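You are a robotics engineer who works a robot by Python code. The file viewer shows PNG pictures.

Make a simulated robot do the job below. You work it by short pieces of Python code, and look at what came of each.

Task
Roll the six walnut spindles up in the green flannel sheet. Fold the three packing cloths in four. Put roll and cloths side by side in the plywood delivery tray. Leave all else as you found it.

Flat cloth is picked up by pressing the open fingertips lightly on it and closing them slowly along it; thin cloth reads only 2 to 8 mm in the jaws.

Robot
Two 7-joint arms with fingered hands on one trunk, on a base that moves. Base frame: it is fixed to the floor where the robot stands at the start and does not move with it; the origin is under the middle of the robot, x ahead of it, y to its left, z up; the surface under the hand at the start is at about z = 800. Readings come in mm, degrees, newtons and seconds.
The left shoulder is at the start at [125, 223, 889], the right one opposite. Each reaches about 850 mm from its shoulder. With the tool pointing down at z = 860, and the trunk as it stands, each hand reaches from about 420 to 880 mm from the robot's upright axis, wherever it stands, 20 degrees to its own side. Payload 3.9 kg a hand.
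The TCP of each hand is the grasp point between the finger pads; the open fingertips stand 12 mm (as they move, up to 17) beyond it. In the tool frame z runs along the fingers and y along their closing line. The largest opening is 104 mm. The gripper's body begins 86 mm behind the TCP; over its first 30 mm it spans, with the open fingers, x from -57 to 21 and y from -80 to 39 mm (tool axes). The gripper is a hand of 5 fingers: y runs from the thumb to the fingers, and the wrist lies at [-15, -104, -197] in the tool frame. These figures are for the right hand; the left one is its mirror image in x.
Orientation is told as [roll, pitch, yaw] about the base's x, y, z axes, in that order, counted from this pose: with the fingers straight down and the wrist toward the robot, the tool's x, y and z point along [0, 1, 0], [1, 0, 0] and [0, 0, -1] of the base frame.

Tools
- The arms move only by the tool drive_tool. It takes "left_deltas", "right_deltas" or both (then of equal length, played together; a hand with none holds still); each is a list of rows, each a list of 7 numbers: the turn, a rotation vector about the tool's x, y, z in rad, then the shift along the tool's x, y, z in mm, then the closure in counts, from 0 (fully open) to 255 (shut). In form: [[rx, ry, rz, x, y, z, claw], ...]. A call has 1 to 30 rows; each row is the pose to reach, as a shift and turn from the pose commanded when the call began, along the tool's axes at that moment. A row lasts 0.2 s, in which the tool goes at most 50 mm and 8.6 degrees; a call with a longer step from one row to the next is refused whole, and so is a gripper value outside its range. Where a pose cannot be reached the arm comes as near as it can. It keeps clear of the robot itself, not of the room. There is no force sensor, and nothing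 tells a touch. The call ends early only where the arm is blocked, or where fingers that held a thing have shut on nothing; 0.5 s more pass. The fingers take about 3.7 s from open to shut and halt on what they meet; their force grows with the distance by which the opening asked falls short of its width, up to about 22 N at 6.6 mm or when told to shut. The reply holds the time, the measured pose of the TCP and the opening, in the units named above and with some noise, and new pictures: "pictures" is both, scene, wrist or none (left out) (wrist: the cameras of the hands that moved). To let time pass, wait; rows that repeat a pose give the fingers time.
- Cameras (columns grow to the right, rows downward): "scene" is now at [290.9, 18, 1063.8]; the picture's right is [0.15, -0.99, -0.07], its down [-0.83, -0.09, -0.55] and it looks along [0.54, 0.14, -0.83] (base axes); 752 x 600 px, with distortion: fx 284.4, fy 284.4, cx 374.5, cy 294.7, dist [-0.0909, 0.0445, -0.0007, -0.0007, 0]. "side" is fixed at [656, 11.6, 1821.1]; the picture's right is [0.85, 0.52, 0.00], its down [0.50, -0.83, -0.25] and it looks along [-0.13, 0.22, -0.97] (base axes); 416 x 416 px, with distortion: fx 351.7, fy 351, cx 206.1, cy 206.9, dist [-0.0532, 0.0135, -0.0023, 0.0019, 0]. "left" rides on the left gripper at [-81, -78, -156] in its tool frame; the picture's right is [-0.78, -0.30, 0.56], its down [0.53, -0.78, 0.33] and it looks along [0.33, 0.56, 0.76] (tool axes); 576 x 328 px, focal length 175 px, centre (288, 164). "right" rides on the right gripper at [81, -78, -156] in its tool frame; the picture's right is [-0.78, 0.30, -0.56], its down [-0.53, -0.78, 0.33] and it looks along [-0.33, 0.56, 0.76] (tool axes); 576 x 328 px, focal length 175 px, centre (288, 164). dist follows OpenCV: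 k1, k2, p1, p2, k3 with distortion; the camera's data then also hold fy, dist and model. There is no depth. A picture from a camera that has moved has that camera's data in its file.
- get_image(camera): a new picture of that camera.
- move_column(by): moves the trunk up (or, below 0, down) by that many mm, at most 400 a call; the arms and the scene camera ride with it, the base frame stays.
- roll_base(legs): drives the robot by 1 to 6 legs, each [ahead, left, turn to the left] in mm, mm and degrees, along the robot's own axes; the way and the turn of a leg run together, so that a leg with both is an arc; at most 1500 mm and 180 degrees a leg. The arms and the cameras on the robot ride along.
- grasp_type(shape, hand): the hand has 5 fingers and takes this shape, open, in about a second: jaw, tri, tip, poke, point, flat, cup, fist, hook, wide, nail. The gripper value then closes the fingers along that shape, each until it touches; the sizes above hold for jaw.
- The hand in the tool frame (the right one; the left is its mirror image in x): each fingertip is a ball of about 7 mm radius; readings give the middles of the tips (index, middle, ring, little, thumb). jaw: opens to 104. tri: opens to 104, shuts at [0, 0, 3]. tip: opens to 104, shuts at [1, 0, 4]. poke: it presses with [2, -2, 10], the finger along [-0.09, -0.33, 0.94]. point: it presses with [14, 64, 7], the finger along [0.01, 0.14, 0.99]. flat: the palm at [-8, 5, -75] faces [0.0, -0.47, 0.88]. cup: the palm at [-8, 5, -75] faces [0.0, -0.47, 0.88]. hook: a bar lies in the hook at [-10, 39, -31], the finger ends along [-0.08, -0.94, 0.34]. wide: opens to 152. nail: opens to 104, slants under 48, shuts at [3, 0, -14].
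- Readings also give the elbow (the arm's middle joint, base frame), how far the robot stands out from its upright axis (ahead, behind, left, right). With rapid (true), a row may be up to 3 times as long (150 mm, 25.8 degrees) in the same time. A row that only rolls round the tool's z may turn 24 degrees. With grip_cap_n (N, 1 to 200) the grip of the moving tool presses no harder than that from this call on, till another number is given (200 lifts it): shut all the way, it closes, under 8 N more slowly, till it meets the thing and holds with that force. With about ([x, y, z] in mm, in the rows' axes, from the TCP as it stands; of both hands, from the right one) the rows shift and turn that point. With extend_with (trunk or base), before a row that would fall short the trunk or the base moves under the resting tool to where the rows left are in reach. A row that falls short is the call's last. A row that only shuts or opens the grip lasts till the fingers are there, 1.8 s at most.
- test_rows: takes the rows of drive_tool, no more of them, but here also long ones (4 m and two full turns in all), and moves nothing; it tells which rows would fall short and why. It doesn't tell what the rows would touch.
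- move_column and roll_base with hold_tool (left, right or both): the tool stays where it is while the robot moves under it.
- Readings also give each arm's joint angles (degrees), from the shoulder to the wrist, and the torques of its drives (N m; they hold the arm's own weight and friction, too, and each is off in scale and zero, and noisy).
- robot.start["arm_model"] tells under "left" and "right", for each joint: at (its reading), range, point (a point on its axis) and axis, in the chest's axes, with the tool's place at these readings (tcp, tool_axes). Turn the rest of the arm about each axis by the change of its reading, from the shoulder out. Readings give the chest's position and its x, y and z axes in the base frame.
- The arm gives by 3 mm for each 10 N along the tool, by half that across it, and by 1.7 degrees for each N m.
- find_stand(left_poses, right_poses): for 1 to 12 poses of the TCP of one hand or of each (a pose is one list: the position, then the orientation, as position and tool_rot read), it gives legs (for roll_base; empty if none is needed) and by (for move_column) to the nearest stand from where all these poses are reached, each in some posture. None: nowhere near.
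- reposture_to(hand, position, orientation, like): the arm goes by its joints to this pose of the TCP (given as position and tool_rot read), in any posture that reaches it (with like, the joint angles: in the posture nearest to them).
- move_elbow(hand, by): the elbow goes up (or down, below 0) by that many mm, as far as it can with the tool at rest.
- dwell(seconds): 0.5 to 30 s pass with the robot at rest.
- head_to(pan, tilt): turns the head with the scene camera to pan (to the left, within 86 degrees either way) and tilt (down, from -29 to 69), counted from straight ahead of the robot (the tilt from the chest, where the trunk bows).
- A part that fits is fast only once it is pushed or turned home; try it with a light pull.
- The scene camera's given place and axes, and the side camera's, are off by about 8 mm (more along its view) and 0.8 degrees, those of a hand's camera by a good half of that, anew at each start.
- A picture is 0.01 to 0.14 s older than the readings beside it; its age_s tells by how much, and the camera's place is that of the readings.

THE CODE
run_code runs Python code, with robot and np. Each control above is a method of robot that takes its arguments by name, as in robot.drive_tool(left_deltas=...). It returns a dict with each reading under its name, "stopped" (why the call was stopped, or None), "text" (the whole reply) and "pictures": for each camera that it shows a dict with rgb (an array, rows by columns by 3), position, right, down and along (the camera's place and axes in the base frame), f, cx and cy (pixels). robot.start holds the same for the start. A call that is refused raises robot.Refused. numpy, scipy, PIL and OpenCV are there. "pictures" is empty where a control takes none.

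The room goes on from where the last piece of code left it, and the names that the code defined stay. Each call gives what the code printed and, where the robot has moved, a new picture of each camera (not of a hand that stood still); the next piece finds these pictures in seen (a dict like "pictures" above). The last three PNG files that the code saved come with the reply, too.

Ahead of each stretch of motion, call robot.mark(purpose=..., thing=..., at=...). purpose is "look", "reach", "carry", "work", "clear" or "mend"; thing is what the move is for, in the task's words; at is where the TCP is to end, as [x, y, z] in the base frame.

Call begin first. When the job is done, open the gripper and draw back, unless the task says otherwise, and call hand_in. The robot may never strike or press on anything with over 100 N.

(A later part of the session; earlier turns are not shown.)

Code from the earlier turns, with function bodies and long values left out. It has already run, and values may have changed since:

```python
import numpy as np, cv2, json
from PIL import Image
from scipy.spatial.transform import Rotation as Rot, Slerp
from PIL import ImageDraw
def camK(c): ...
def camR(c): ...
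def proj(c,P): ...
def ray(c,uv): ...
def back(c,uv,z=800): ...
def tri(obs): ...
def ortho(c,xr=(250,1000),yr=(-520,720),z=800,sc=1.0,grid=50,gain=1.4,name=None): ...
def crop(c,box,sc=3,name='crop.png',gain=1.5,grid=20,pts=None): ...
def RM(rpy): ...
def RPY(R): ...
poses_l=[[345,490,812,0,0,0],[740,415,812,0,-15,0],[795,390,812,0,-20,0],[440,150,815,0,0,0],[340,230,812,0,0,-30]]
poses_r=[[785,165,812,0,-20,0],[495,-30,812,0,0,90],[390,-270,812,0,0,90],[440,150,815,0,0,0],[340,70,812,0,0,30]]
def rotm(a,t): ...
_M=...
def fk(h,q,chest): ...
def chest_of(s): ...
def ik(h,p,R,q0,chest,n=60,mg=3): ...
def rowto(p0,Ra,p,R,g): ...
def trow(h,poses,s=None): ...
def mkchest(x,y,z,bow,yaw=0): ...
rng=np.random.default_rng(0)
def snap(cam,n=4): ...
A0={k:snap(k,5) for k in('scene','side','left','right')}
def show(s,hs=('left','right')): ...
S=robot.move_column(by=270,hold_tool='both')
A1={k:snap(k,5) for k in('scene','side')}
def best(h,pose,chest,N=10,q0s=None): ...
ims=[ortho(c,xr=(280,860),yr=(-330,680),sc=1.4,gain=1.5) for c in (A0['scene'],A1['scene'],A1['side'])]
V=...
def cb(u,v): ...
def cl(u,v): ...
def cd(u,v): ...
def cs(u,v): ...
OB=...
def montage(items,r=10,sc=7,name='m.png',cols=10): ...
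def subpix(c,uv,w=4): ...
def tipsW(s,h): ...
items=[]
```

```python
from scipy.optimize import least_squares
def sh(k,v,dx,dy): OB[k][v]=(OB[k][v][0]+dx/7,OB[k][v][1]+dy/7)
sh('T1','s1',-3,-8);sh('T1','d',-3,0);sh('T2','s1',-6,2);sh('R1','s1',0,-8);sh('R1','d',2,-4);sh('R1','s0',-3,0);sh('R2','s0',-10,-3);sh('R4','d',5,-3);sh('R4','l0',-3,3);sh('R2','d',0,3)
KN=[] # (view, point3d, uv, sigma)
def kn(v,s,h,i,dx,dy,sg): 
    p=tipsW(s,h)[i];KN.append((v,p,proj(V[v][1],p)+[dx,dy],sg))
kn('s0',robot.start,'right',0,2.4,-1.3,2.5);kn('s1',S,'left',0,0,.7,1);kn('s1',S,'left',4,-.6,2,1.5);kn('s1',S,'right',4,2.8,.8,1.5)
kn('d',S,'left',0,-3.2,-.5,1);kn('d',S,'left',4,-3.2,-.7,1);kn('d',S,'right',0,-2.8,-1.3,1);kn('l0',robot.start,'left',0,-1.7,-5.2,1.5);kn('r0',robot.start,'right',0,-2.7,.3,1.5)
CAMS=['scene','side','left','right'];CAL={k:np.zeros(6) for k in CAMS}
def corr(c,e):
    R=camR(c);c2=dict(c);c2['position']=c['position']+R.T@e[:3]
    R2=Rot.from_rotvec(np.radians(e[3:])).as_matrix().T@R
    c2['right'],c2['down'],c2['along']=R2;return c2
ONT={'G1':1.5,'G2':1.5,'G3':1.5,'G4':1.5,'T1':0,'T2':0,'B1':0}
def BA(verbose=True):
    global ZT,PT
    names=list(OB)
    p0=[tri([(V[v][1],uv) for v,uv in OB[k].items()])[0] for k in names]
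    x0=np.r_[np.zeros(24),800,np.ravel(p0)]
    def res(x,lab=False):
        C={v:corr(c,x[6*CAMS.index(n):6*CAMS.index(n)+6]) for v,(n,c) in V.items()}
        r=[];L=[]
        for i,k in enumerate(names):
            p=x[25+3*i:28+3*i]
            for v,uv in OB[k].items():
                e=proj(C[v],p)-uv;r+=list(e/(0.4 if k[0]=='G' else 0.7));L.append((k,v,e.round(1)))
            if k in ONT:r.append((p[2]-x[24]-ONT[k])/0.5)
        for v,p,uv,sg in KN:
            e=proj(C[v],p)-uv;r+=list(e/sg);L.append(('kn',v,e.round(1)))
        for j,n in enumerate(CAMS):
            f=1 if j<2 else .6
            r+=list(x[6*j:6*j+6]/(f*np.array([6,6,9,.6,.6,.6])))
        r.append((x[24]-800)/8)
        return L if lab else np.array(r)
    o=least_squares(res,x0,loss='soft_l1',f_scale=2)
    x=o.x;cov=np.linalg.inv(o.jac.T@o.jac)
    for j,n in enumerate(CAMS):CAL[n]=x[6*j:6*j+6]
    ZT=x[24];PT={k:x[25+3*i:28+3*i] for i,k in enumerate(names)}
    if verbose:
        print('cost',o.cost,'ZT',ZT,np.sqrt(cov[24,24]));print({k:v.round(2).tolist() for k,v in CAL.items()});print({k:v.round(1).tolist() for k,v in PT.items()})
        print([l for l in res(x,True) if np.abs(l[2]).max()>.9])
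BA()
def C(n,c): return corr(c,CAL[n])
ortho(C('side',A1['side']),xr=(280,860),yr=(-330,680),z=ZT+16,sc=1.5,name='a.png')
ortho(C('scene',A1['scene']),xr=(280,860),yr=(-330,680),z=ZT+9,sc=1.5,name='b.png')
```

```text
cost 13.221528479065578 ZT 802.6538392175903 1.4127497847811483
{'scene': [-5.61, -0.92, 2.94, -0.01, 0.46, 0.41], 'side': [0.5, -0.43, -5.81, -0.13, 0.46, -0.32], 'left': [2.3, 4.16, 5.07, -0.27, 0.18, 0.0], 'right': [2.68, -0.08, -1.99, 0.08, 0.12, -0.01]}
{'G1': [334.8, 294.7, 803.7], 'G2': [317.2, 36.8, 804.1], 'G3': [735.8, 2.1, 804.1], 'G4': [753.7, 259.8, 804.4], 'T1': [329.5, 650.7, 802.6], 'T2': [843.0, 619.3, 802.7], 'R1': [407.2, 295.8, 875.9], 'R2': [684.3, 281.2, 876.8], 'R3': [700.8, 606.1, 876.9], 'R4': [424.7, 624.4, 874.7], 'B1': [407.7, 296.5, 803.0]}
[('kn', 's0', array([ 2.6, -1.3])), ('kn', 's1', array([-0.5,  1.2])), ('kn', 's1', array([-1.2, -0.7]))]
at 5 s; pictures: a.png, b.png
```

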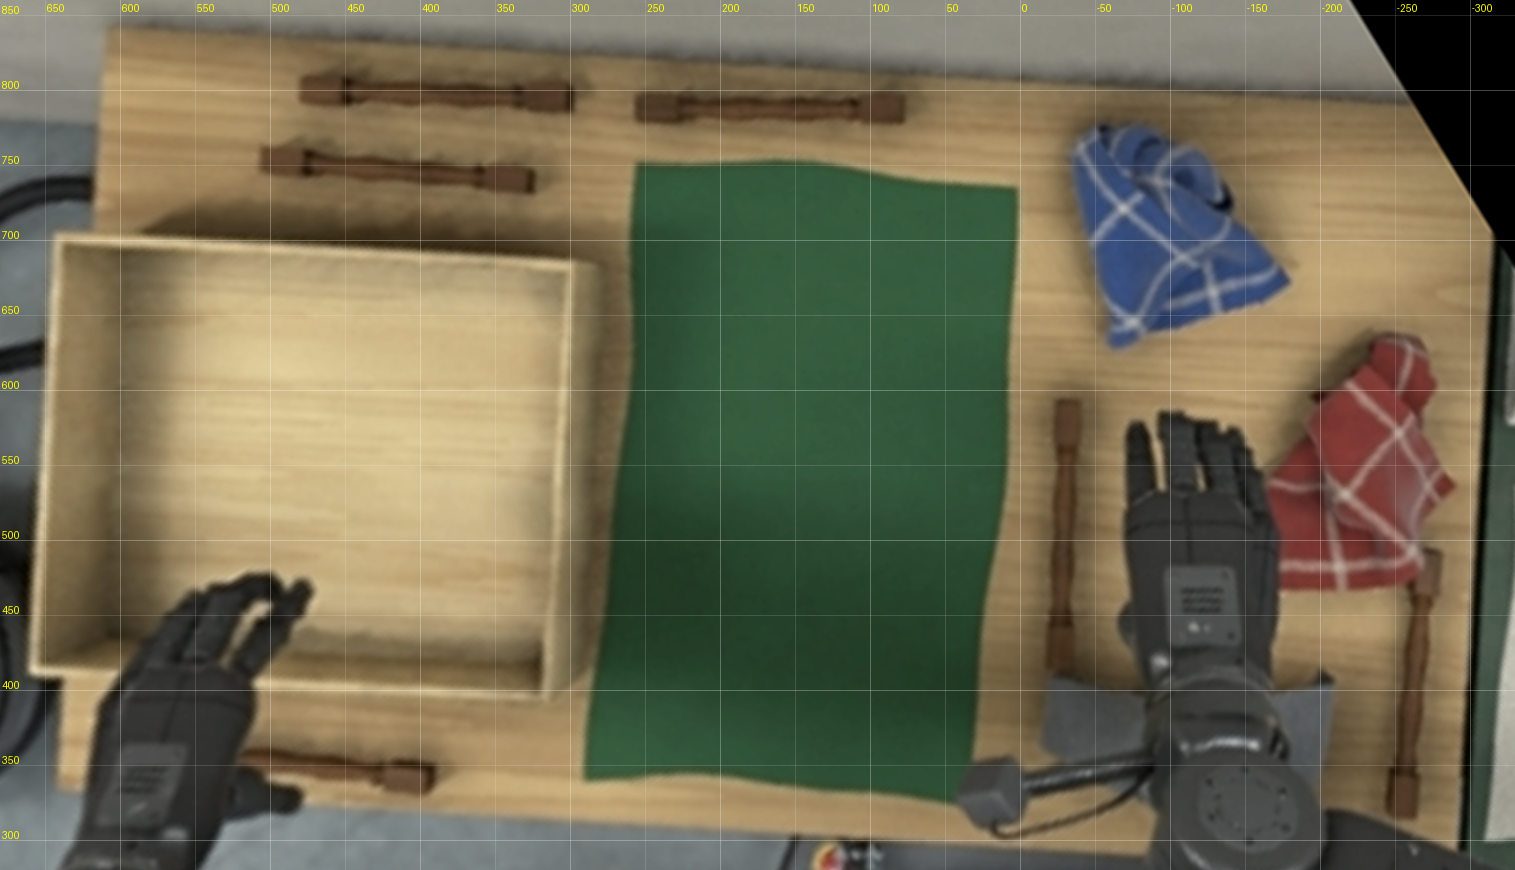

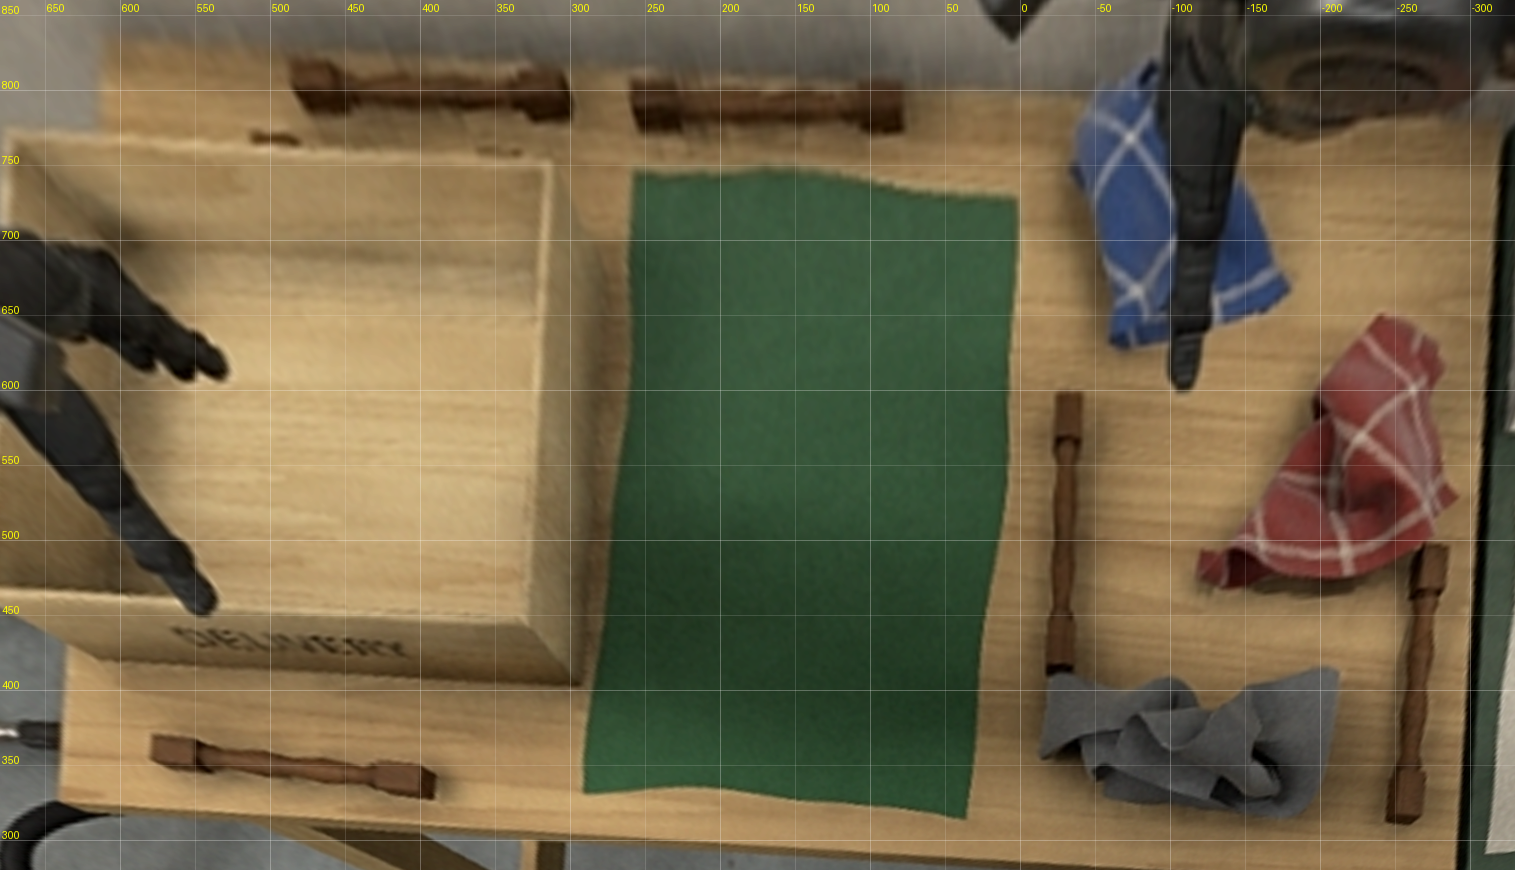

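```python
def ikopt(h,p,R,q0,chest,steps=12):
    m=_M[h];mid=m['rg'].mean(1);half=(m['rg'][:,1]-m['rg'][:,0])/2
    q,e,a,pts=ik(h,p,R,q0,chest)
    def cost(q): 
        mg=np.minimum(q-m['rg'][:,0],m['rg'][:,1]-q);return np.sum(np.exp(-mg/15))
    for it in range(steps):
        pp,RR,pts,axs=fk(h,q,chest);J=np.c_[np.cross(axs,pp-pts)/300,axs].T
        n=np.linalg.svd(J)[2][-1];n=n/np.abs(n).max()*3
        if cost(q-n)<cost(q+n):n=-n
        if cost(q+n)>=cost(q)-1e-3:break
        q2,e2,a2,_=ik(h,p,R,q+n,chest)
        if e2>max(e,1):break
        q,e,a=q2,e2,a2
    return q,e,a,fk(h,q,chest)[2]
def simpath(h,poses,q0,chest,verbose=True):
    q=np.array(q0,float);p,R,_,_=fk(h,q,chest);m=_M[h];out=[]
    for P in poses:
        p1=np.array(P[:3],float);R1=RM(P[3:6]);rv=Rot.from_matrix(R.T@R1).as_rotvec()
        n=int(max(np.linalg.norm(p1-p)/40,np.degrees(np.linalg.norm(rv))/8,1))+1;me=0;mm=999;mq=0
        for i in range(1,n+1):
            qo=q
            q,e,a,pts=ikopt(h,p+(p1-p)*i/n,R@Rot.from_rotvec(rv*i/n).as_matrix(),q,chest,3)
            me=max(me,e+a*3);mm=min(mm,np.minimum(q-m['rg'][:,0],m['rg'][:,1]-q).min());mq=max(mq,np.abs(q-qo).max())
        p,R=p1,R1;out.append((me,mm))
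        if verbose:print(h[0],list(P),'err',round(me),'marg',round(mm),'dq',round(mq),q.round().astype(int).tolist(),pts[3].round().astype(int).tolist())
    return out
for bx,by in[(70,150),(70,50),(120,100)]:
    c=mkchest(-22+bx,by,1199,1.4,-3);print('base',bx,by)
    simpath('left',[[349,484,815,0,0,-6],[490,145,850,0,-15,-5],[747,414,815,0,0,-5],[798,389,815,0,-20,-2],[788,167,815,0,-20,0],[490,145,850,0,-15,-5],[345,260,815,0,0,-40],[535,235,815,0,0,-40],[490,145,830,0,-40,-5],[530,145,830,0,40,-5],[650,135,830,0,-40,-5],[690,135,830,0,40,-5]],S['left_joint angles'],c)
    simpath('right',[[504,-29,815,0,0,-92],[490,145,850,0,-15,-5],[405,-263,815,0,0,-95],[490,145,850,0,-15,-5],[345,72,815,0,0,30],[535,45,815,0,0,30],[490,145,830,0,-40,-5],[530,145,830,0,40,-5]],S['right_joint angles'],c)
```

```text
base 70 150
l [349, 484, 815, 0, 0, -6] err 0 marg 9 dq 16 [40, 95, -91, 135, 1, -38, 87] [108, 697, 1205]
l [490, 145, 850, 0, -15, -5] err 0 marg 5 dq 11 [25, 16, -58, 117, -15, -87, 57] [237, 439, 910]
l [747, 414, 815, 0, 0, -5] err 0 marg 29 dq 13 [64, 34, -71, 53, 57, -44, 22] [360, 522, 1076]
l [798, 389, 815, 0, -20, -2] err 0 marg 49 dq 14 [58, 29, -67, 51, 25, -26, 48] [356, 501, 1045]
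l [788, 167, 815, 0, -20, 0] err 0 marg 26 dq 6 [63, 3, -77, 40, 8, -41, 72] [388, 355, 1048]
l [490, 145, 850, 0, -15, -5] err 0 marg 26 dq 17 [34, 21, -68, 117, -9, -89, 68] [279, 461, 941]
l [345, 260, 815, 0, 0, -40] err 0 marg 5 dq 8 [30, 58, -73, 139, 17, -61, 47] [206, 633, 1036]
l [535, 235, 815, 0, 0, -40] err 0 marg 11 dq 8 [50, 43, -71, 105, 44, -53, 26] [302, 568, 1037]
l [490, 145, 830, 0, -40, -5] err 0 marg 27 dq 14 [11, 19, -62, 111, -54, -66, 74] [164, 455, 889]
l [530, 145, 830, 0, 40, -5] err 0 marg 27 dq 15 [79, 12, -98, 67, 85, -77, 55] [415, 400, 1125]
l [650, 135, 830, 0, -40, -5] err 0 marg 37 dq 14 [41, 17, -73, 85, -35, -60, 89] [310, 435, 957]
l [690, 135, 830, 0, 40, -5] err 63 marg 8 dq 30 [76, -6, -83, 20, 77, -79, 25] [406, 297, 1117]
r [504, -29, 815, 0, 0, -92] err 0 marg 20 dq 9 [89, 15, -122, 88, -101, 94, -14] [390, -159, 1173]
r [490, 145, 850, 0, -15, -5] err 0 marg 13 dq 6 [91, 4, -127, 111, -151, 86, -50] [401, -98, 1185]
r [405, -263, 815, 0, 0, -95] err 0 marg 15 dq 7 [82, 61, -115, 113, -127, 95, -27] [231, -362, 1160]
r [490, 145, 850, 0, -15, -5] err 0 marg 14 dq 7 [92, 3, -128, 111, -150, 85, -48] [401, -94, 1191]
r [345, 72, 815, 0, 0, 30] err 28 marg 3 dq 17 [102, 12, -144, 134, -161, 60, -59] [390, -150, 1243]
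r [535, 45, 815, 0, 0, 30] err 2 marg 3 dq 62 [72, 38, -99, 103, -140, 46, -129] [317, -275, 1105]
r [490, 145, 830, 0, -40, -5] err 31 marg 3 dq 46 [86, -13, -144, 105, -161, 106, -30] [391, -7, 1153]
r [530, 145, 830, 0, 40, -5] err 0 marg 4 dq 11 [79, 5, -99, 62, -94, 77, -120] [393, -103, 1125]
base 70 50
l [349, 484, 815, 0, 0, -6] err 0 marg 21 dq 22 [52, 105, -102, 122, 10, -16, 76] [61, 593, 1236]
l [490, 145, 850, 0, -15, -5] err 0 marg 9 dq 10 [34, 41, -67, 126, -3, -81, 72] [255, 463, 985]
l [747, 414, 815, 0, 0, -5] err 0 marg 21 dq 17 [63, 38, -64, 42, 70, -42, -1] [349, 442, 1078]
l [798, 389, 815, 0, -20, -2] err 0 marg 40 dq 8 [58, 35, -63, 42, 52, -18, 17] [344, 429, 1052]
l [788, 167, 815, 0, -20, 0] err 0 marg 41 dq 16 [58, 18, -68, 53, 9, -39, 64] [371, 337, 1032]
l [490, 145, 850, 0, -15, -5] err 0 marg 18 dq 14 [36, 41, -69, 126, -3, -81, 73] [259, 464, 990]
l [345, 260, 815, 0, 0, -40] err 0 marg 6 dq 10 [27, 80, -72, 138, 22, -38, 43] [151, 587, 1135]
l [535, 235, 815, 0, 0, -40] err 0 marg 12 dq 10 [50, 57, -71, 105, 56, -43, 14] [259, 527, 1075]
l [490, 145, 830, 0, -40, -5] err 0 marg 22 dq 17 [5, 35, -54, 119, -50, -58, 79] [136, 441, 921]
l [530, 145, 830, 0, 40, -5] err 0 marg 21 dq 14 [79, 27, -98, 77, 85, -76, 50] [397, 384, 1132]
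l [650, 135, 830, 0, -40, -5] err 0 marg 41 dq 13 [35, 31, -64, 94, -35, -52, 87] [271, 412, 960]
l [690, 135, 830, 0, 40, -5] err 71 marg 9 dq 28 [76, 2, -81, 20, 77, -80, 16] [414, 243, 1117]
r [504, -29, 815, 0, 0, -92] err 0 marg 18 dq 10 [86, -1, -119, 76, -96, 97, -12] [400, -172, 1160]
r [490, 145, 850, 0, -15, -5] err 0 marg 12 dq 6 [85, -10, -119, 96, -147, 89, -57] [394, -121, 1152]
r [405, -263, 815, 0, 0, -95] err 0 marg 15 dq 8 [88, 43, -123, 115, -116, 96, -9] [311, -401, 1170]
r [490, 145, 850, 0, -15, -5] err 0 marg 12 dq 8 [87, -11, -121, 96, -145, 87, -54] [394, -113, 1165]
r [345, 72, 815, 0, 0, 30] err 0 marg 4 dq 12 [77, 14, -120, 126, -160, 75, -82] [380, -255, 1109]
r [535, 45, 815, 0, 0, 30] err 0 marg 6 dq 10 [75, 22, -103, 97, -142, 51, -118] [365, -296, 1104]
r [490, 145, 830, 0, -40, -5] err 13 marg 3 dq 27 [80, -20, -136, 91, -161, 103, -41] [375, -66, 1127]
r [530, 145, 830, 0, 40, -5] err 0 marg 4 dq 14 [76, -13, -96, 41, -95, 79, -123] [381, -97, 1115]
base 120 100
l [349, 484, 815, 0, 0, -6] err 0 marg 10 dq 21 [46, 106, -105, 134, -16, -27, 97] [108, 642, 1247]
l [490, 145, 850, 0, -15, -5] err 15 marg 3 dq 13 [8, 19, -48, 130, -21, -84, 47] [200, 410, 887]
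l [747, 414, 815, 0, 0, -5] err 0 marg 16 dq 11 [56, 45, -63, 68, 54, -46, 23] [360, 530, 1065]
l [798, 389, 815, 0, -20, -2] err 0 marg 63 dq 13 [48, 40, -57, 67, 23, -30, 45] [354, 509, 1029]
l [788, 167, 815, 0, -20, 0] err 0 marg 41 dq 7 [55, 18, -70, 67, 3, -51, 71] [410, 392, 1016]
l [490, 145, 850, 0, -15, -5] err 0 marg 14 dq 11 [12, 23, -52, 130, -19, -86, 53] [223, 427, 898]
l [345, 260, 815, 0, 0, -40] err 24 marg 3 dq 11 [-6, 66, -43, 141, 17, -49, 34] [158, 613, 1051]
l [535, 235, 815, 0, 0, -40] err 0 marg 3 dq 15 [38, 53, -61, 116, 42, -53, 23] [293, 563, 1034]
l [490, 145, 830, 0, -40, -5] err 0 marg 17 dq 15 [-1, 26, -57, 121, -60, -62, 75] [150, 449, 897]
l [530, 145, 830, 0, 40, -5] err 0 marg 18 dq 14 [75, 24, -94, 87, 78, -80, 62] [446, 421, 1111]
l [650, 135, 830, 0, -40, -5] err 0 marg 37 dq 13 [30, 26, -66, 99, -39, -60, 84] [306, 436, 936]
l [690, 135, 830, 0, 40, -5] err 3 marg 7 dq 32 [77, -9, -82, 9, 78, -80, 16] [454, 235, 1119]
r [504, -29, 815, 0, 0, -92] err 0 marg 19 dq 10 [88, 9, -121, 94, -98, 96, -3] [446, -179, 1169]
r [490, 145, 850, 0, -15, -5] err 0 marg 16 dq 6 [90, -7, -125, 111, -146, 94, -44] [449, -86, 1177]
r [405, -263, 815, 0, 0, -95] err 0 marg 14 dq 8 [84, 57, -121, 124, -125, 98, -12] [299, -401, 1162]
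r [490, 145, 850, 0, -15, -5] err 0 marg 14 dq 8 [90, -8, -126, 111, -145, 93, -43] [449, -84, 1180]
r [345, 72, 815, 0, 0, 30] err 14 marg 3 dq 10 [99, -6, -144, 137, -161, 74, -43] [449, -98, 1227]
r [535, 45, 815, 0, 0, 30] err 14 marg 3 dq 42 [68, 34, -98, 111, -149, 56, -119] [374, -304, 1083]
r [490, 145, 830, 0, -40, -5] err 15 marg 3 dq 47 [81, -20, -142, 103, -159, 112, -30] [426, -18, 1130]
r [530, 145, 830, 0, 40, -5] err 0 marg 6 dq 10 [78, 2, -99, 70, -97, 78, -109] [442, -137, 1119]
at 5 s; pictures: none, as the robot has not moved
```

```python
LOG=[];FT={}
CMD={}
def sync(s=None,hs=('left','right')):
    s=s or S
    for h in hs:
        g=CMD[h][2] if h in CMD else 0
        CMD[h]=[np.array(s[h+'_position'],float),RM(s[h+'_tool_rot']),g]
def G(mm): return float(np.clip(255*(1-mm/103.7),0,255))
def note(s):
    global S
    S=s;LOG.append({k:v for k,v in s.items() if k not in('pictures','text')})
    for h in('left','right'):FT.setdefault((h,s[h+'_shape']),[]).append((s[h+'_opening'],s[h+'_fingertips']))
def W(p,rpy=None,o=None,v=45,w=8,n=None):
    return dict(p=None if p is None else np.array(p,float),R=None if rpy is None else (RM(rpy) if np.ndim(rpy)==1 else np.array(rpy)),g=None if o is None else G(o),v=v,w=w,n=n)
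def nrows(p,R,w):
    p1=p if w['p'] is None else w['p'];R1=R if w['R'] is None else w['R']
    a=np.degrees(Rot.from_matrix(R.T@R1).magnitude())
    return w['n'] or max(1,int(np.ceil(max(np.linalg.norm(p1-p)/w['v'],a/w['w'])-1e-6)))
def plan(h,ws,smooth=True):
    p,R,g=CMD[h];out=[]
    for w in ws:
        p1=p if w['p'] is None else w['p'];R1=R if w['R'] is None else w['R'];g1=g if w['g'] is None else w['g']
        n=nrows(p,R,w);rv=Rot.from_matrix(R.T@R1).as_rotvec()
        for i in range(1,n+1):out.append([p+(p1-p)*i/n,R@Rot.from_rotvec(rv*i/n).as_matrix(),g+(g1-g)*i/n])
        p,R,g=p1,R1,g1
    if smooth and len(out)>2:
        P=[CMD[h][0]]+[o[0] for o in out]
        for i in range(len(out)-1):
            a=P[i]-P[i+1];b=P[i+2]-P[i+1];la,lb=np.linalg.norm(a),np.linalg.norm(b)
            if min(la,lb)>15: out[i][0]=P[i+1]+(a/la+b/lb)*min(la,lb)*0.2
    return out
def torows(h,pl): 
    p0,Ra,_=CMD[h];return [[float(x) for x in rowto(p0,Ra,p,R,g)[:6]]+[int(round(g))] for p,R,g in pl]
def prep(left,right,smooth=True):
    pl={h:plan(h,ws,smooth) for h,ws in(('left',left),('right',right)) if ws}
    n=max(len(v) for v in pl.values())
    for h in pl:pl[h]+= [pl[h][-1]]*(n-len(pl[h]))
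    return pl,n
def test(left=None,right=None):
    pl,n=prep(left,right)
    st=max(1,int(np.ceil(n/30)))
    idx=list(range(n-1,-1,-st))[::-1]
    t=robot.test_rows(**{h+'_deltas':torows(h,[v[i] for i in idx]) for h,v in pl.items()})['text']
    t='\n'.join(l for l in t.split('\n') if 'fingertips' not in l);print(n,'rows:',t);return 'every row is in reach' in t
def go(left=None,right=None,smooth=True,check=True,quiet=False,**kw):
    pl,n=prep(left,right,smooth)
    if check and not quiet_test(pl,n): raise RuntimeError('not in reach')
    k=int(np.ceil(n/30));step=int(np.ceil(n/k))
    for a in range(0,n,step):
        s=robot.drive_tool(**{h+'_deltas':torows(h,v[a:a+step]) for h,v in pl.items()},pictures='none',**kw);note(s)
        for h,v in pl.items():CMD[h]=list(v[min(a+step,n)-1])
        if s['stopped']:
            print('STOPPED',s['stopped']);print(s['text']);sync(s,list(pl));return s
    if not quiet:
        for h in pl:print(h,'t',s['t'],s[h+'_position'],'err',(np.array(s[h+'_position'])-CMD[h][0]).round(1),s[h+'_tool_rot'],'open',s[h+'_opening'],'q',np.round(s[h+'_joint angles']).astype(int).tolist(),'tq',s[h+'_joint torques'])
    return s
def quiet_test(pl,n):
    st=max(1,int(np.ceil(n/30)));idx=list(range(n-1,-1,-st))[::-1]
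    t=robot.test_rows(**{h+'_deltas':torows(h,[v[i] for i in idx]) for h,v in pl.items()})['text']
    if 'every row is in reach' not in t: print(n,t);return False
    return True
def shot(cam,n=3): return C(cam,snap(cam,n))
robot.mark(purpose='reach',thing='walnut spindles (step to the sheet)',at=[505,551,962])
note(robot.roll_base(legs=[[72,130,0]]));print(S['stopped'],S['robot x, y, heading'])
note(robot.head_to(pan=0,tilt=58));show(S);print(S['chest position'])
sync()
B={k:shot(k) for k in('scene','side')}
montage([(k,B['scene'],proj(B['scene'],PT[k])) for k in PT],name='a.png',cols=6)
```

```text
None [73.8, 125.1, -0.0]
t 7.9 stopped None
left [505.9, 549.6, 963.4] [-0.1, 0.1, 0.2] open 103.7 q [109.8, 87.2, -115.9, 113.6, 67.6, -50.6, 34.7] elb [123.0, 677.0, 1201.0]
right [598.5, 59.6, 990.2] [0.0, 0.1, 0.0] open 103.7 q [103.7, 27.8, -107.6, 102.2, -119.5, 68.2, -96.2] elb [383.0, -231.0, 1257.0]
[50.0, 129.4, 1199.2]
at 8 s; pictures: scene, right, left, side, a.png
```

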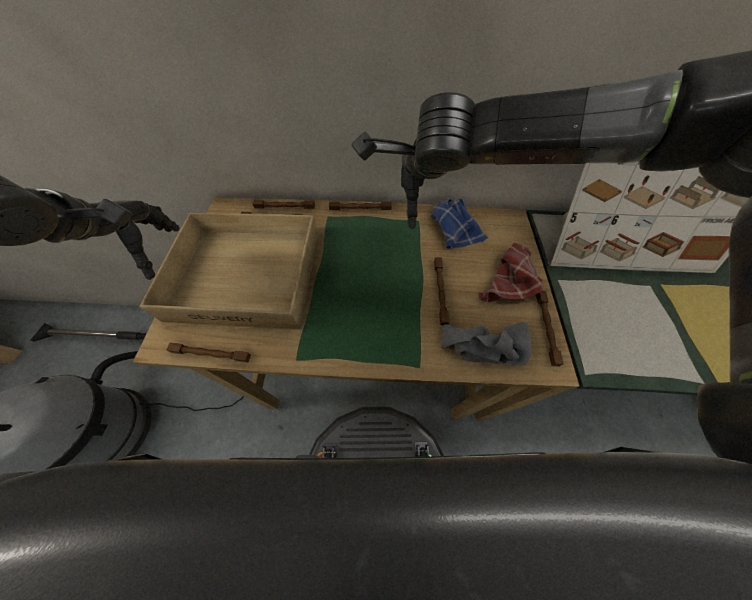

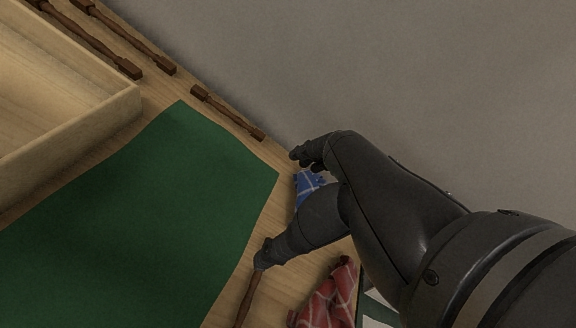

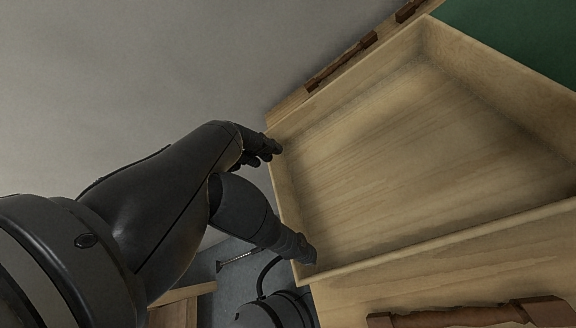

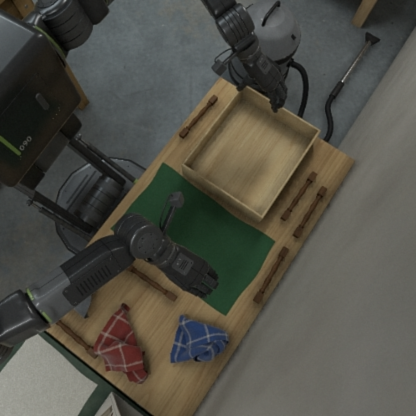

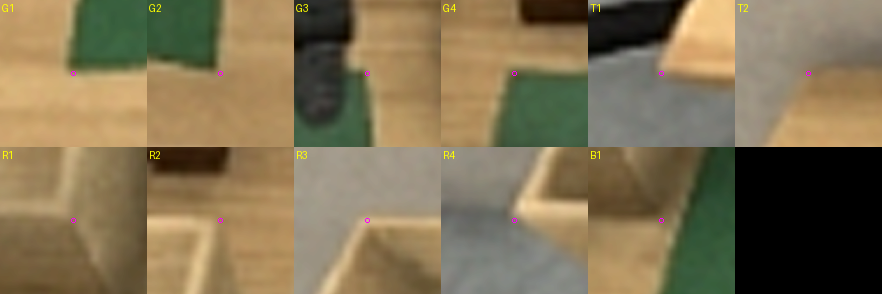

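```python
def addview(name,cam,keys,raw=None,shifts={}):
    c=raw or snap(cam,3);V[name]=(cam,c);cc=C(cam,c);it=[]
    for k in keys:
        uv=proj(cc,PT[k])
        if k[0]=='G':uv=subpix(c,uv)
        if k in shifts:uv=np.array(uv)+np.array(shifts[k])/7
        OB[k][name]=tuple(uv);it.append((k+name,c,uv))
    return it
it=addview('s2','scene',['G1','G2','G4','T1','R3','R4','B1'],shifts={'T1':(-2,-2),'R3':(-3,-3),'R4':(-3,-5),'B1':(-2,-4)})+addview('r1','right',['G3','G4'])
BA()
robot.mark(purpose='reach',thing='walnut spindle (near left)',at=[349,484.5,819])
ws=[W([385,497,935],[0,-12,-5],o=50),W([349,484.5,862],[0,-15,-6.5],o=38,v=35)]
go(left=ws)
c=shot('left');crop(c,(150,60,576,328),3,'a.png',pts=[[360,578.7,ZT+18],[338,390.7,ZT+18],[349,484.5,ZT+9]])
print(S['left_fingertips'])
```

```text
cost 16.839052341403242 ZT 801.2319026638627 1.2255926882940777
{'scene': [-6.05, -1.29, 3.91, -0.1, 0.56, 0.51], 'side': [-0.04, -0.7, -5.81, -0.18, 0.53, -0.2], 'left': [2.12, 4.01, 6.82, -0.2, 0.2, 0.1], 'right': [3.29, 0.28, 1.31, 0.17, -0.01, 0.0]}
{'G1': [335.8, 295.5, 802.4], 'G2': [317.7, 37.3, 802.7], 'G3': [736.3, 1.4, 802.7], 'G4': [754.9, 259.4, 802.9], 'T1': [331.2, 651.7, 801.2], 'T2': [845.1, 619.0, 801.3], 'R1': [408.4, 296.3, 874.7], 'R2': [685.6, 281.1, 875.3], 'R3': [703.1, 606.5, 875.1], 'R4': [426.5, 624.5, 874.1], 'B1': [408.9, 297.1, 801.6]}
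[('kn', 's0', array([ 3.2, -2.9])), ('kn', 's1', array([-1. ,  1.3])), ('kn', 's1', array([-0.3,  1. ])), ('kn', 's1', array([-1.2, -1. ])), ('kn', 'l0', array([-0.9,  1. ]))]
left t 10.3 [347.7, 483.7, 863.1] err [-1.3 -0.8  1.1] [0.0, -14.9, -6.4] open 38.3 q [108, 120, -146, 139, 10, -28, 53] tq [-0.07, -2.78, 4.87, 3.15, -0.43, 0.58, 0.08]
[[-6.1, 26.6, 4.4], [11.5, 26.1, 4.0], [27.4, 27.5, -0.4], [41.8, 28.9, -11.5], [-0.5, -27.6, 3.6]]
at 10 s; pictures: scene, left, side, a.png
```

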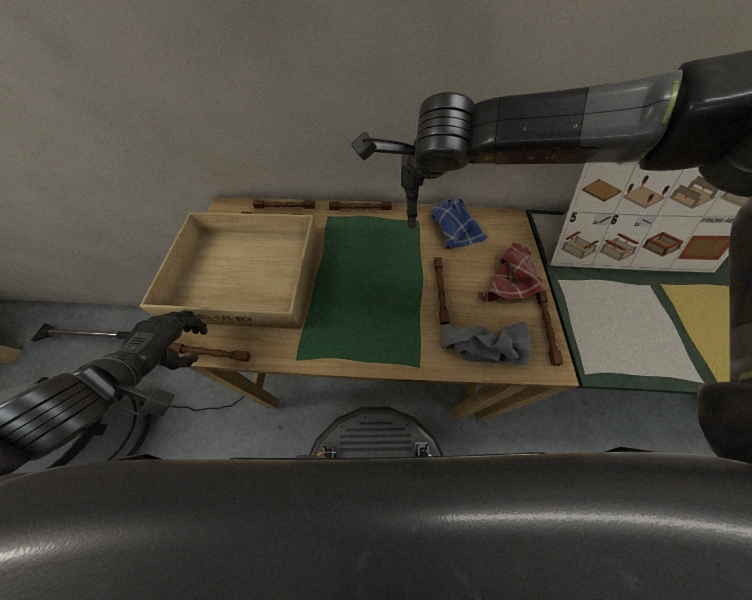

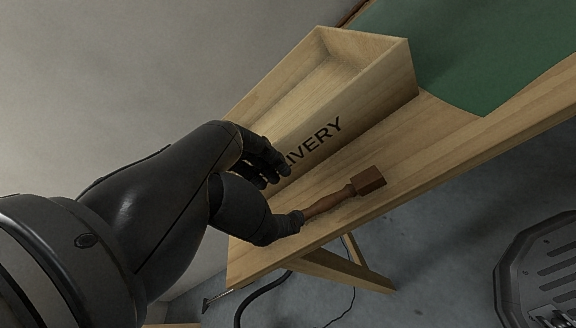

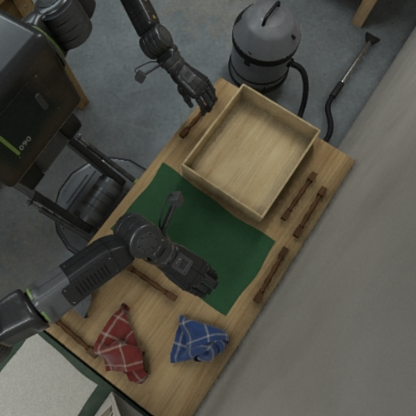

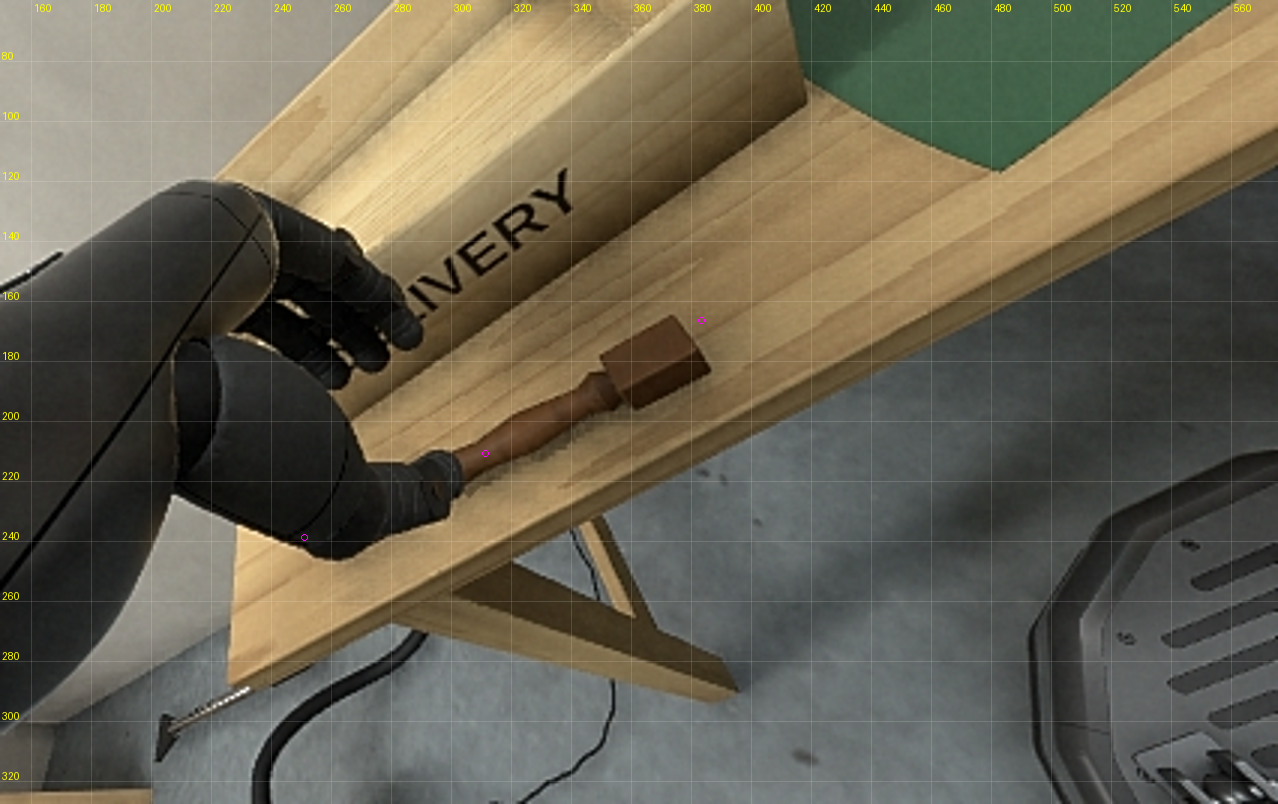

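```python
it=addview('l2','left',['G1','B1','T1','R1','R2'])
montage(it,name='a.png')
def c3(u,v): return (150+u/3-.5,60+v/3-.5)
OB['B1']['l2']=c3(807,102);OB['T1']['l2']=c3(228,683);del OB['R1']['l2'];del OB['R2']['l2']
BA()
c=C('left',V['l2'][1])
print(back(c,[c3(600,357),c3(673,316),c3(698,346),c3(623,385)],ZT+18).round(1),back(c,[c3(711,370),c3(636,409)],ZT).round(1))
c0=C('left',A0['left'])
print(tri([(c,c3(698,346)),(c0,cl(667,993))]),tri([(c,c3(673,316)),(c0,cl(650,941))]),tri([(c,c3(623,385)),(c0,cl(585,1008))]))
print(back(c0,[cl(275,1021),cl(281,1063),cl(667,993),cl(650,941)],ZT+18).round(1))
```

```text
cost 19.108272402243294 ZT 800.2644766900319 1.028030877065998
{'scene': [-5.31, -1.37, 4.56, -0.13, 0.5, 0.48], 'side': [-0.19, -0.8, -5.98, -0.19, 0.57, -0.21], 'left': [0.81, 3.22, 7.95, -0.39, 0.4, 0.04], 'right': [3.1, 0.12, 1.95, 0.17, -0.02, -0.01]}
{'G1': [336.0, 295.8, 801.2], 'G2': [318.1, 36.9, 801.7], 'G3': [737.0, 1.4, 801.8], 'G4': [755.5, 259.6, 801.9], 'T1': [331.2, 652.5, 800.3], 'T2': [845.6, 619.9, 800.3], 'R1': [409.0, 296.7, 873.7], 'R2': [686.5, 281.6, 874.2], 'R3': [703.4, 607.0, 874.4], 'R4': [426.7, 625.2, 873.1], 'B1': [409.3, 297.0, 800.7]}
[('B1', 's0', array([1. , 0.1])), ('kn', 's0', array([ 3.4, -4. ])), ('kn', 's1', array([-1.1,  1.1])), ('kn', 's1', array([-1.3, -0.9])), ('kn', 'l0', array([-0.5,  1. ]))]
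[[350.8 425.  818.3]
 [347.6 396.4 818.3]
 [332.3 397.5 818.3]
 [335.7 424.4 818.3]] [[332.8 397.7 800.3]
 [335.9 426.5 800.3]]
(array([332.81092758, 397.46256626, 817.59715055]), [0.1, 0.1]) (array([349.34239  , 395.2376217, 815.2661492]), [0.8, 0.8]) (array([335.9255505 , 425.87524785, 819.13877117]), [1.6, 1.6])
[[369.9 572.2 818.3]
 [353.2 574.1 818.3]
 [332.9 397.4 818.3]
 [349.1 393.9 818.3]]
at 10 s; pictures: a.png
```

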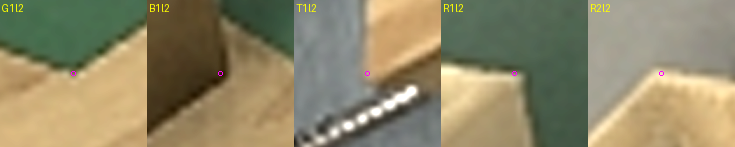

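```python
ZT=800.3
def gp(x,y,z,pitch,yaw,roll=0,dz=4.0):
    # TCP pose such that the mid point of the tip balls is at (x,y,z)
    R=RM([roll,pitch,yaw]);return np.array([x,y,z])-R[:,2]*dz,[roll,pitch,yaw]
robot.mark(purpose='reach',thing='walnut spindle (near left)',at=[351,484,814])
sync()
go(left=[W(*gp(351.3,484.3,830,-8,-6.6),o=33,v=30),W(*gp(351.3,484.3,810.5,-8,-6.6),o=32,v=12)])
go(left=[W(*gp(351.3,484.3,809.3,-8,-6.6),o=14,n=3),W(None,o=0,n=1)],grip_cap_n=12)
print(S['left_fingertips'])
robot.mark(purpose='carry',thing='walnut spindle (near left)',at=[506,146,816])
go(left=[W([351,484,835],v=12),W([356,455,905],[0,-8,-6],v=40)])
```

```text
left t 11.3 [352.3, 484.9, 815.0] err [1.6 0.5 0.5] [0.2, -8.0, -6.7] open 32.6 q [97, 100, -146, 132, -9, -31, 83] tq [1.68, -0.52, 4.21, 2.2, -0.31, 0.05, -0.03]
left t 13.3 [351.8, 484.5, 815.1] err [1.1 0.1 1.8] [0.3, -8.1, -6.8] open 18.7 q [94, 100, -144, 132, -10, -32, 86] tq [1.38, -0.15, 3.45, 1.7, -0.18, 0.16, 0.02]
[[-4.8, 15.1, 1.9], [11.0, 15.8, 3.6], [28.4, 14.3, 0.3], [43.3, 14.4, -12.2], [-0.8, -10.7, 1.3]]
4 left hand would fall short: row 4 (row 4: joint 4 at its end (1 is at the shoulder); short by 17.0 mm and 0.0 degrees; the last pose is in reach with the trunk moved by 50.0 mm; with extend_with the robot looks for a place from which the rows are in reach)
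left fingertips at the last pose, as now bent (base frame): [[371.0, 447.0, 904.0], [374.0, 464.0, 904.0], [374.0, 481.0, 906.0], [373.0, 496.0, 919.0], [348.0, 455.0, 903.0]]
Traceback (most recent call last):
  File "code16", line 12, in <module>
    go(left=[W([351,484,835],v=12),W([356,455,905],[0,-8,-6],v=40)])
    ~~^^^^^^^^^^^^^^^^^^^^^^^^^^^^^^^^^^^^^^^^^^^^^^^^^^^^^^^^^^^^^^
  File "code13", line 48, in go
    if check and not quiet_test(pl,n): raise RuntimeError('not in reach')
                                       ^^^^^^^^^^^^^^^^^^^^^^^^^^^^^^^^^^
RuntimeError: not in reach
at 13 s; pictures: scene, left, side
```

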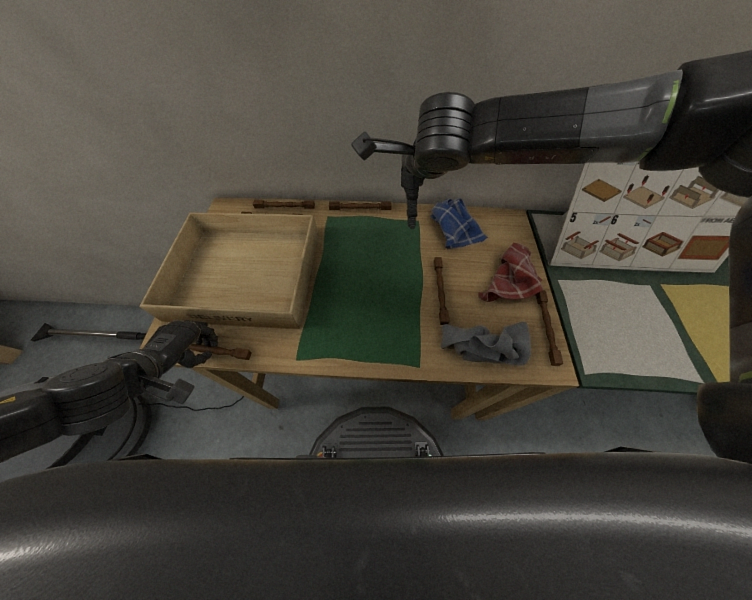

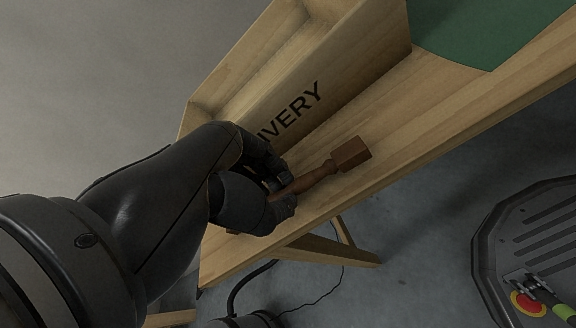

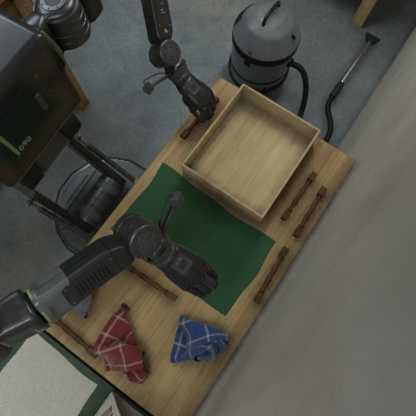

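```python
wsL=[W([354,484,830],[0,-4,-6.6],v=12),W([368,330,838],[0,8,-5]),W([378,190,838],[0,8,-4.5]),W([470,149,842],[0,-4,-4.5]),W(gp(506,146,830,-8,-4.5)[0],[0,-8,-4.5],v=30)]
test(left=wsL)
c=shot('left');crop(c,(200,100,420,280),5,'a.png',gain=2.2)
ch=chest_of(S)
for pose in ([504,-29,880,0,-8,88],[504,-29,815,0,-8,88],[488,147,830,0,-15,-4.5],[405,-263,815,0,-8,84]):
    q,e,a,pts=ikopt('right',np.array(pose[:3],float),RM(pose[3:]),[70,50,-90,100,60,-50,0],ch,30);print(pose,q.round(),round(e),pts[3].round())
```

```text
15 rows: every row is in reach
[504, -29, 880, 0, -8, 88] [ 58.  52. -68.  95. 107. -59. -59.] 0 [ 272. -341. 1084.]
[504, -29, 815, 0, -8, 88] [ 50.  48. -66.  89. 104. -57. -66.] 0 [ 267. -326. 1050.]
[488, 147, 830, 0, -15, -4.5] [ 20.   5. -57. 108. -27. -89.  58.] 0 [ 202. -108.  891.]
[405, -263, 815, 0, -8, 84] [  7.  71. -22.  88. 118. -71. -94.] 0 [ 117. -402. 1086.]
at 13 s; pictures: scene, side, a.png
```

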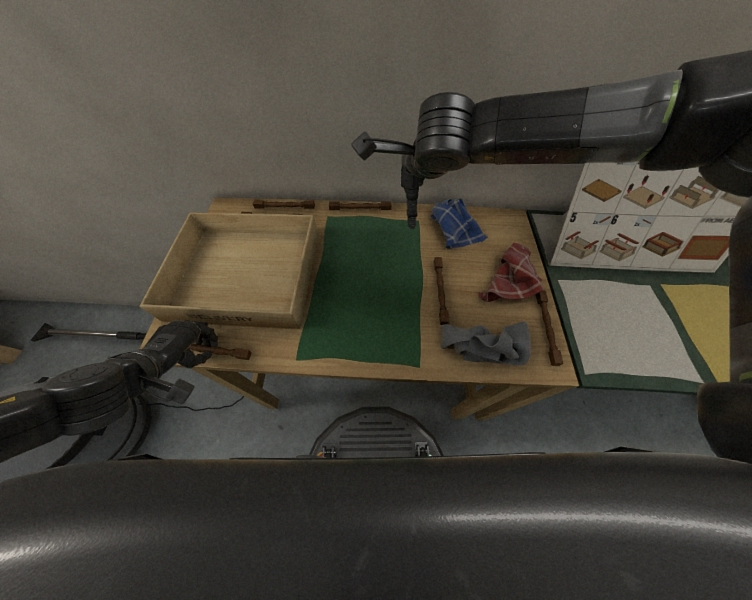

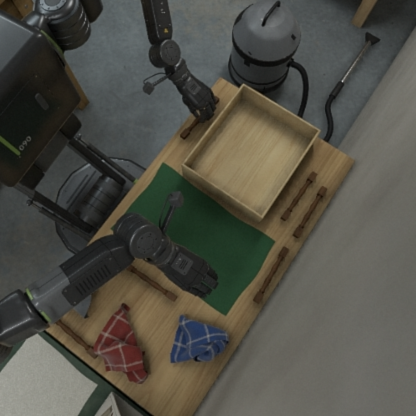

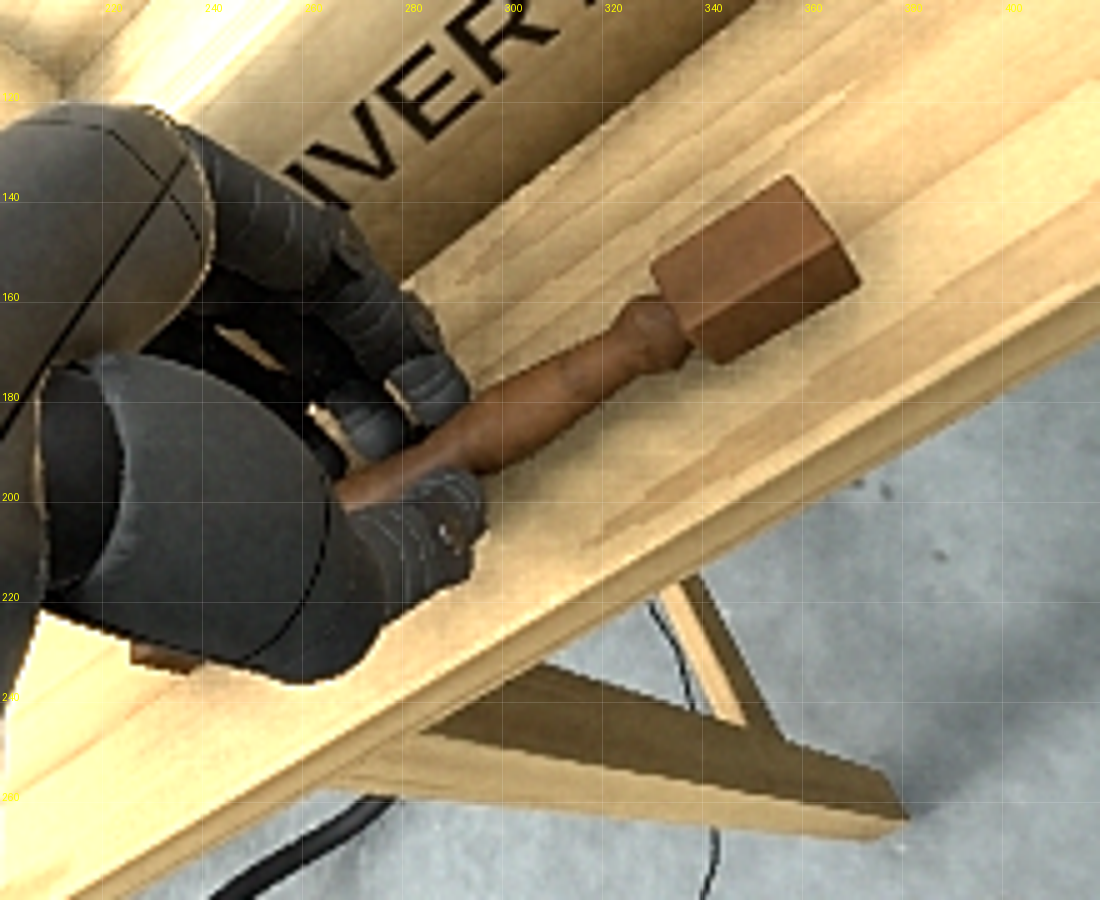

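```python
robot.mark(purpose='reach',thing='walnut spindle (beside the sheet)',at=[504,-33,885])
note(robot.reposture_to(hand='right',position=[504,-38,885],orientation=[-8,0,88.3],like=[58,52,-68,95,107,-59,-59]));show(S,['right']);sync(S,['right'])
wsL=[W([353,484,828],[0,-5,-6.6],v=12),W([360,330,832],[0,3,-5]),W([368,190,834],[0,4,-4.5]),W([470,149,838],[0,-4,-4.5]),W(gp(506,146,826,-8,-4.5)[0],[0,-8,-4.5],v=30)]
print(test(left=wsL))
print(RPY(RM([0,-8,88.3])))
c=shot('right');ortho(c,xr=(300,700),yr=(-330,100),z=ZT+12,sc=2.5,name='a.png')
```

```text
t 18.7 stopped None
right [503.2, -37.7, 884.7] [-8.0, 0.0, 88.3] open 103.7 q [64.3, 55.2, -75.8, 104.5, 95.3, -53.9, -50.9] elb [273.0, -353.0, 1111.0]
15 rows: every row is in reach
True
[-6.36110936e-15 -8.00000000e+00  8.83000000e+01]
at 19 s; pictures: scene, right, side, a.png
```

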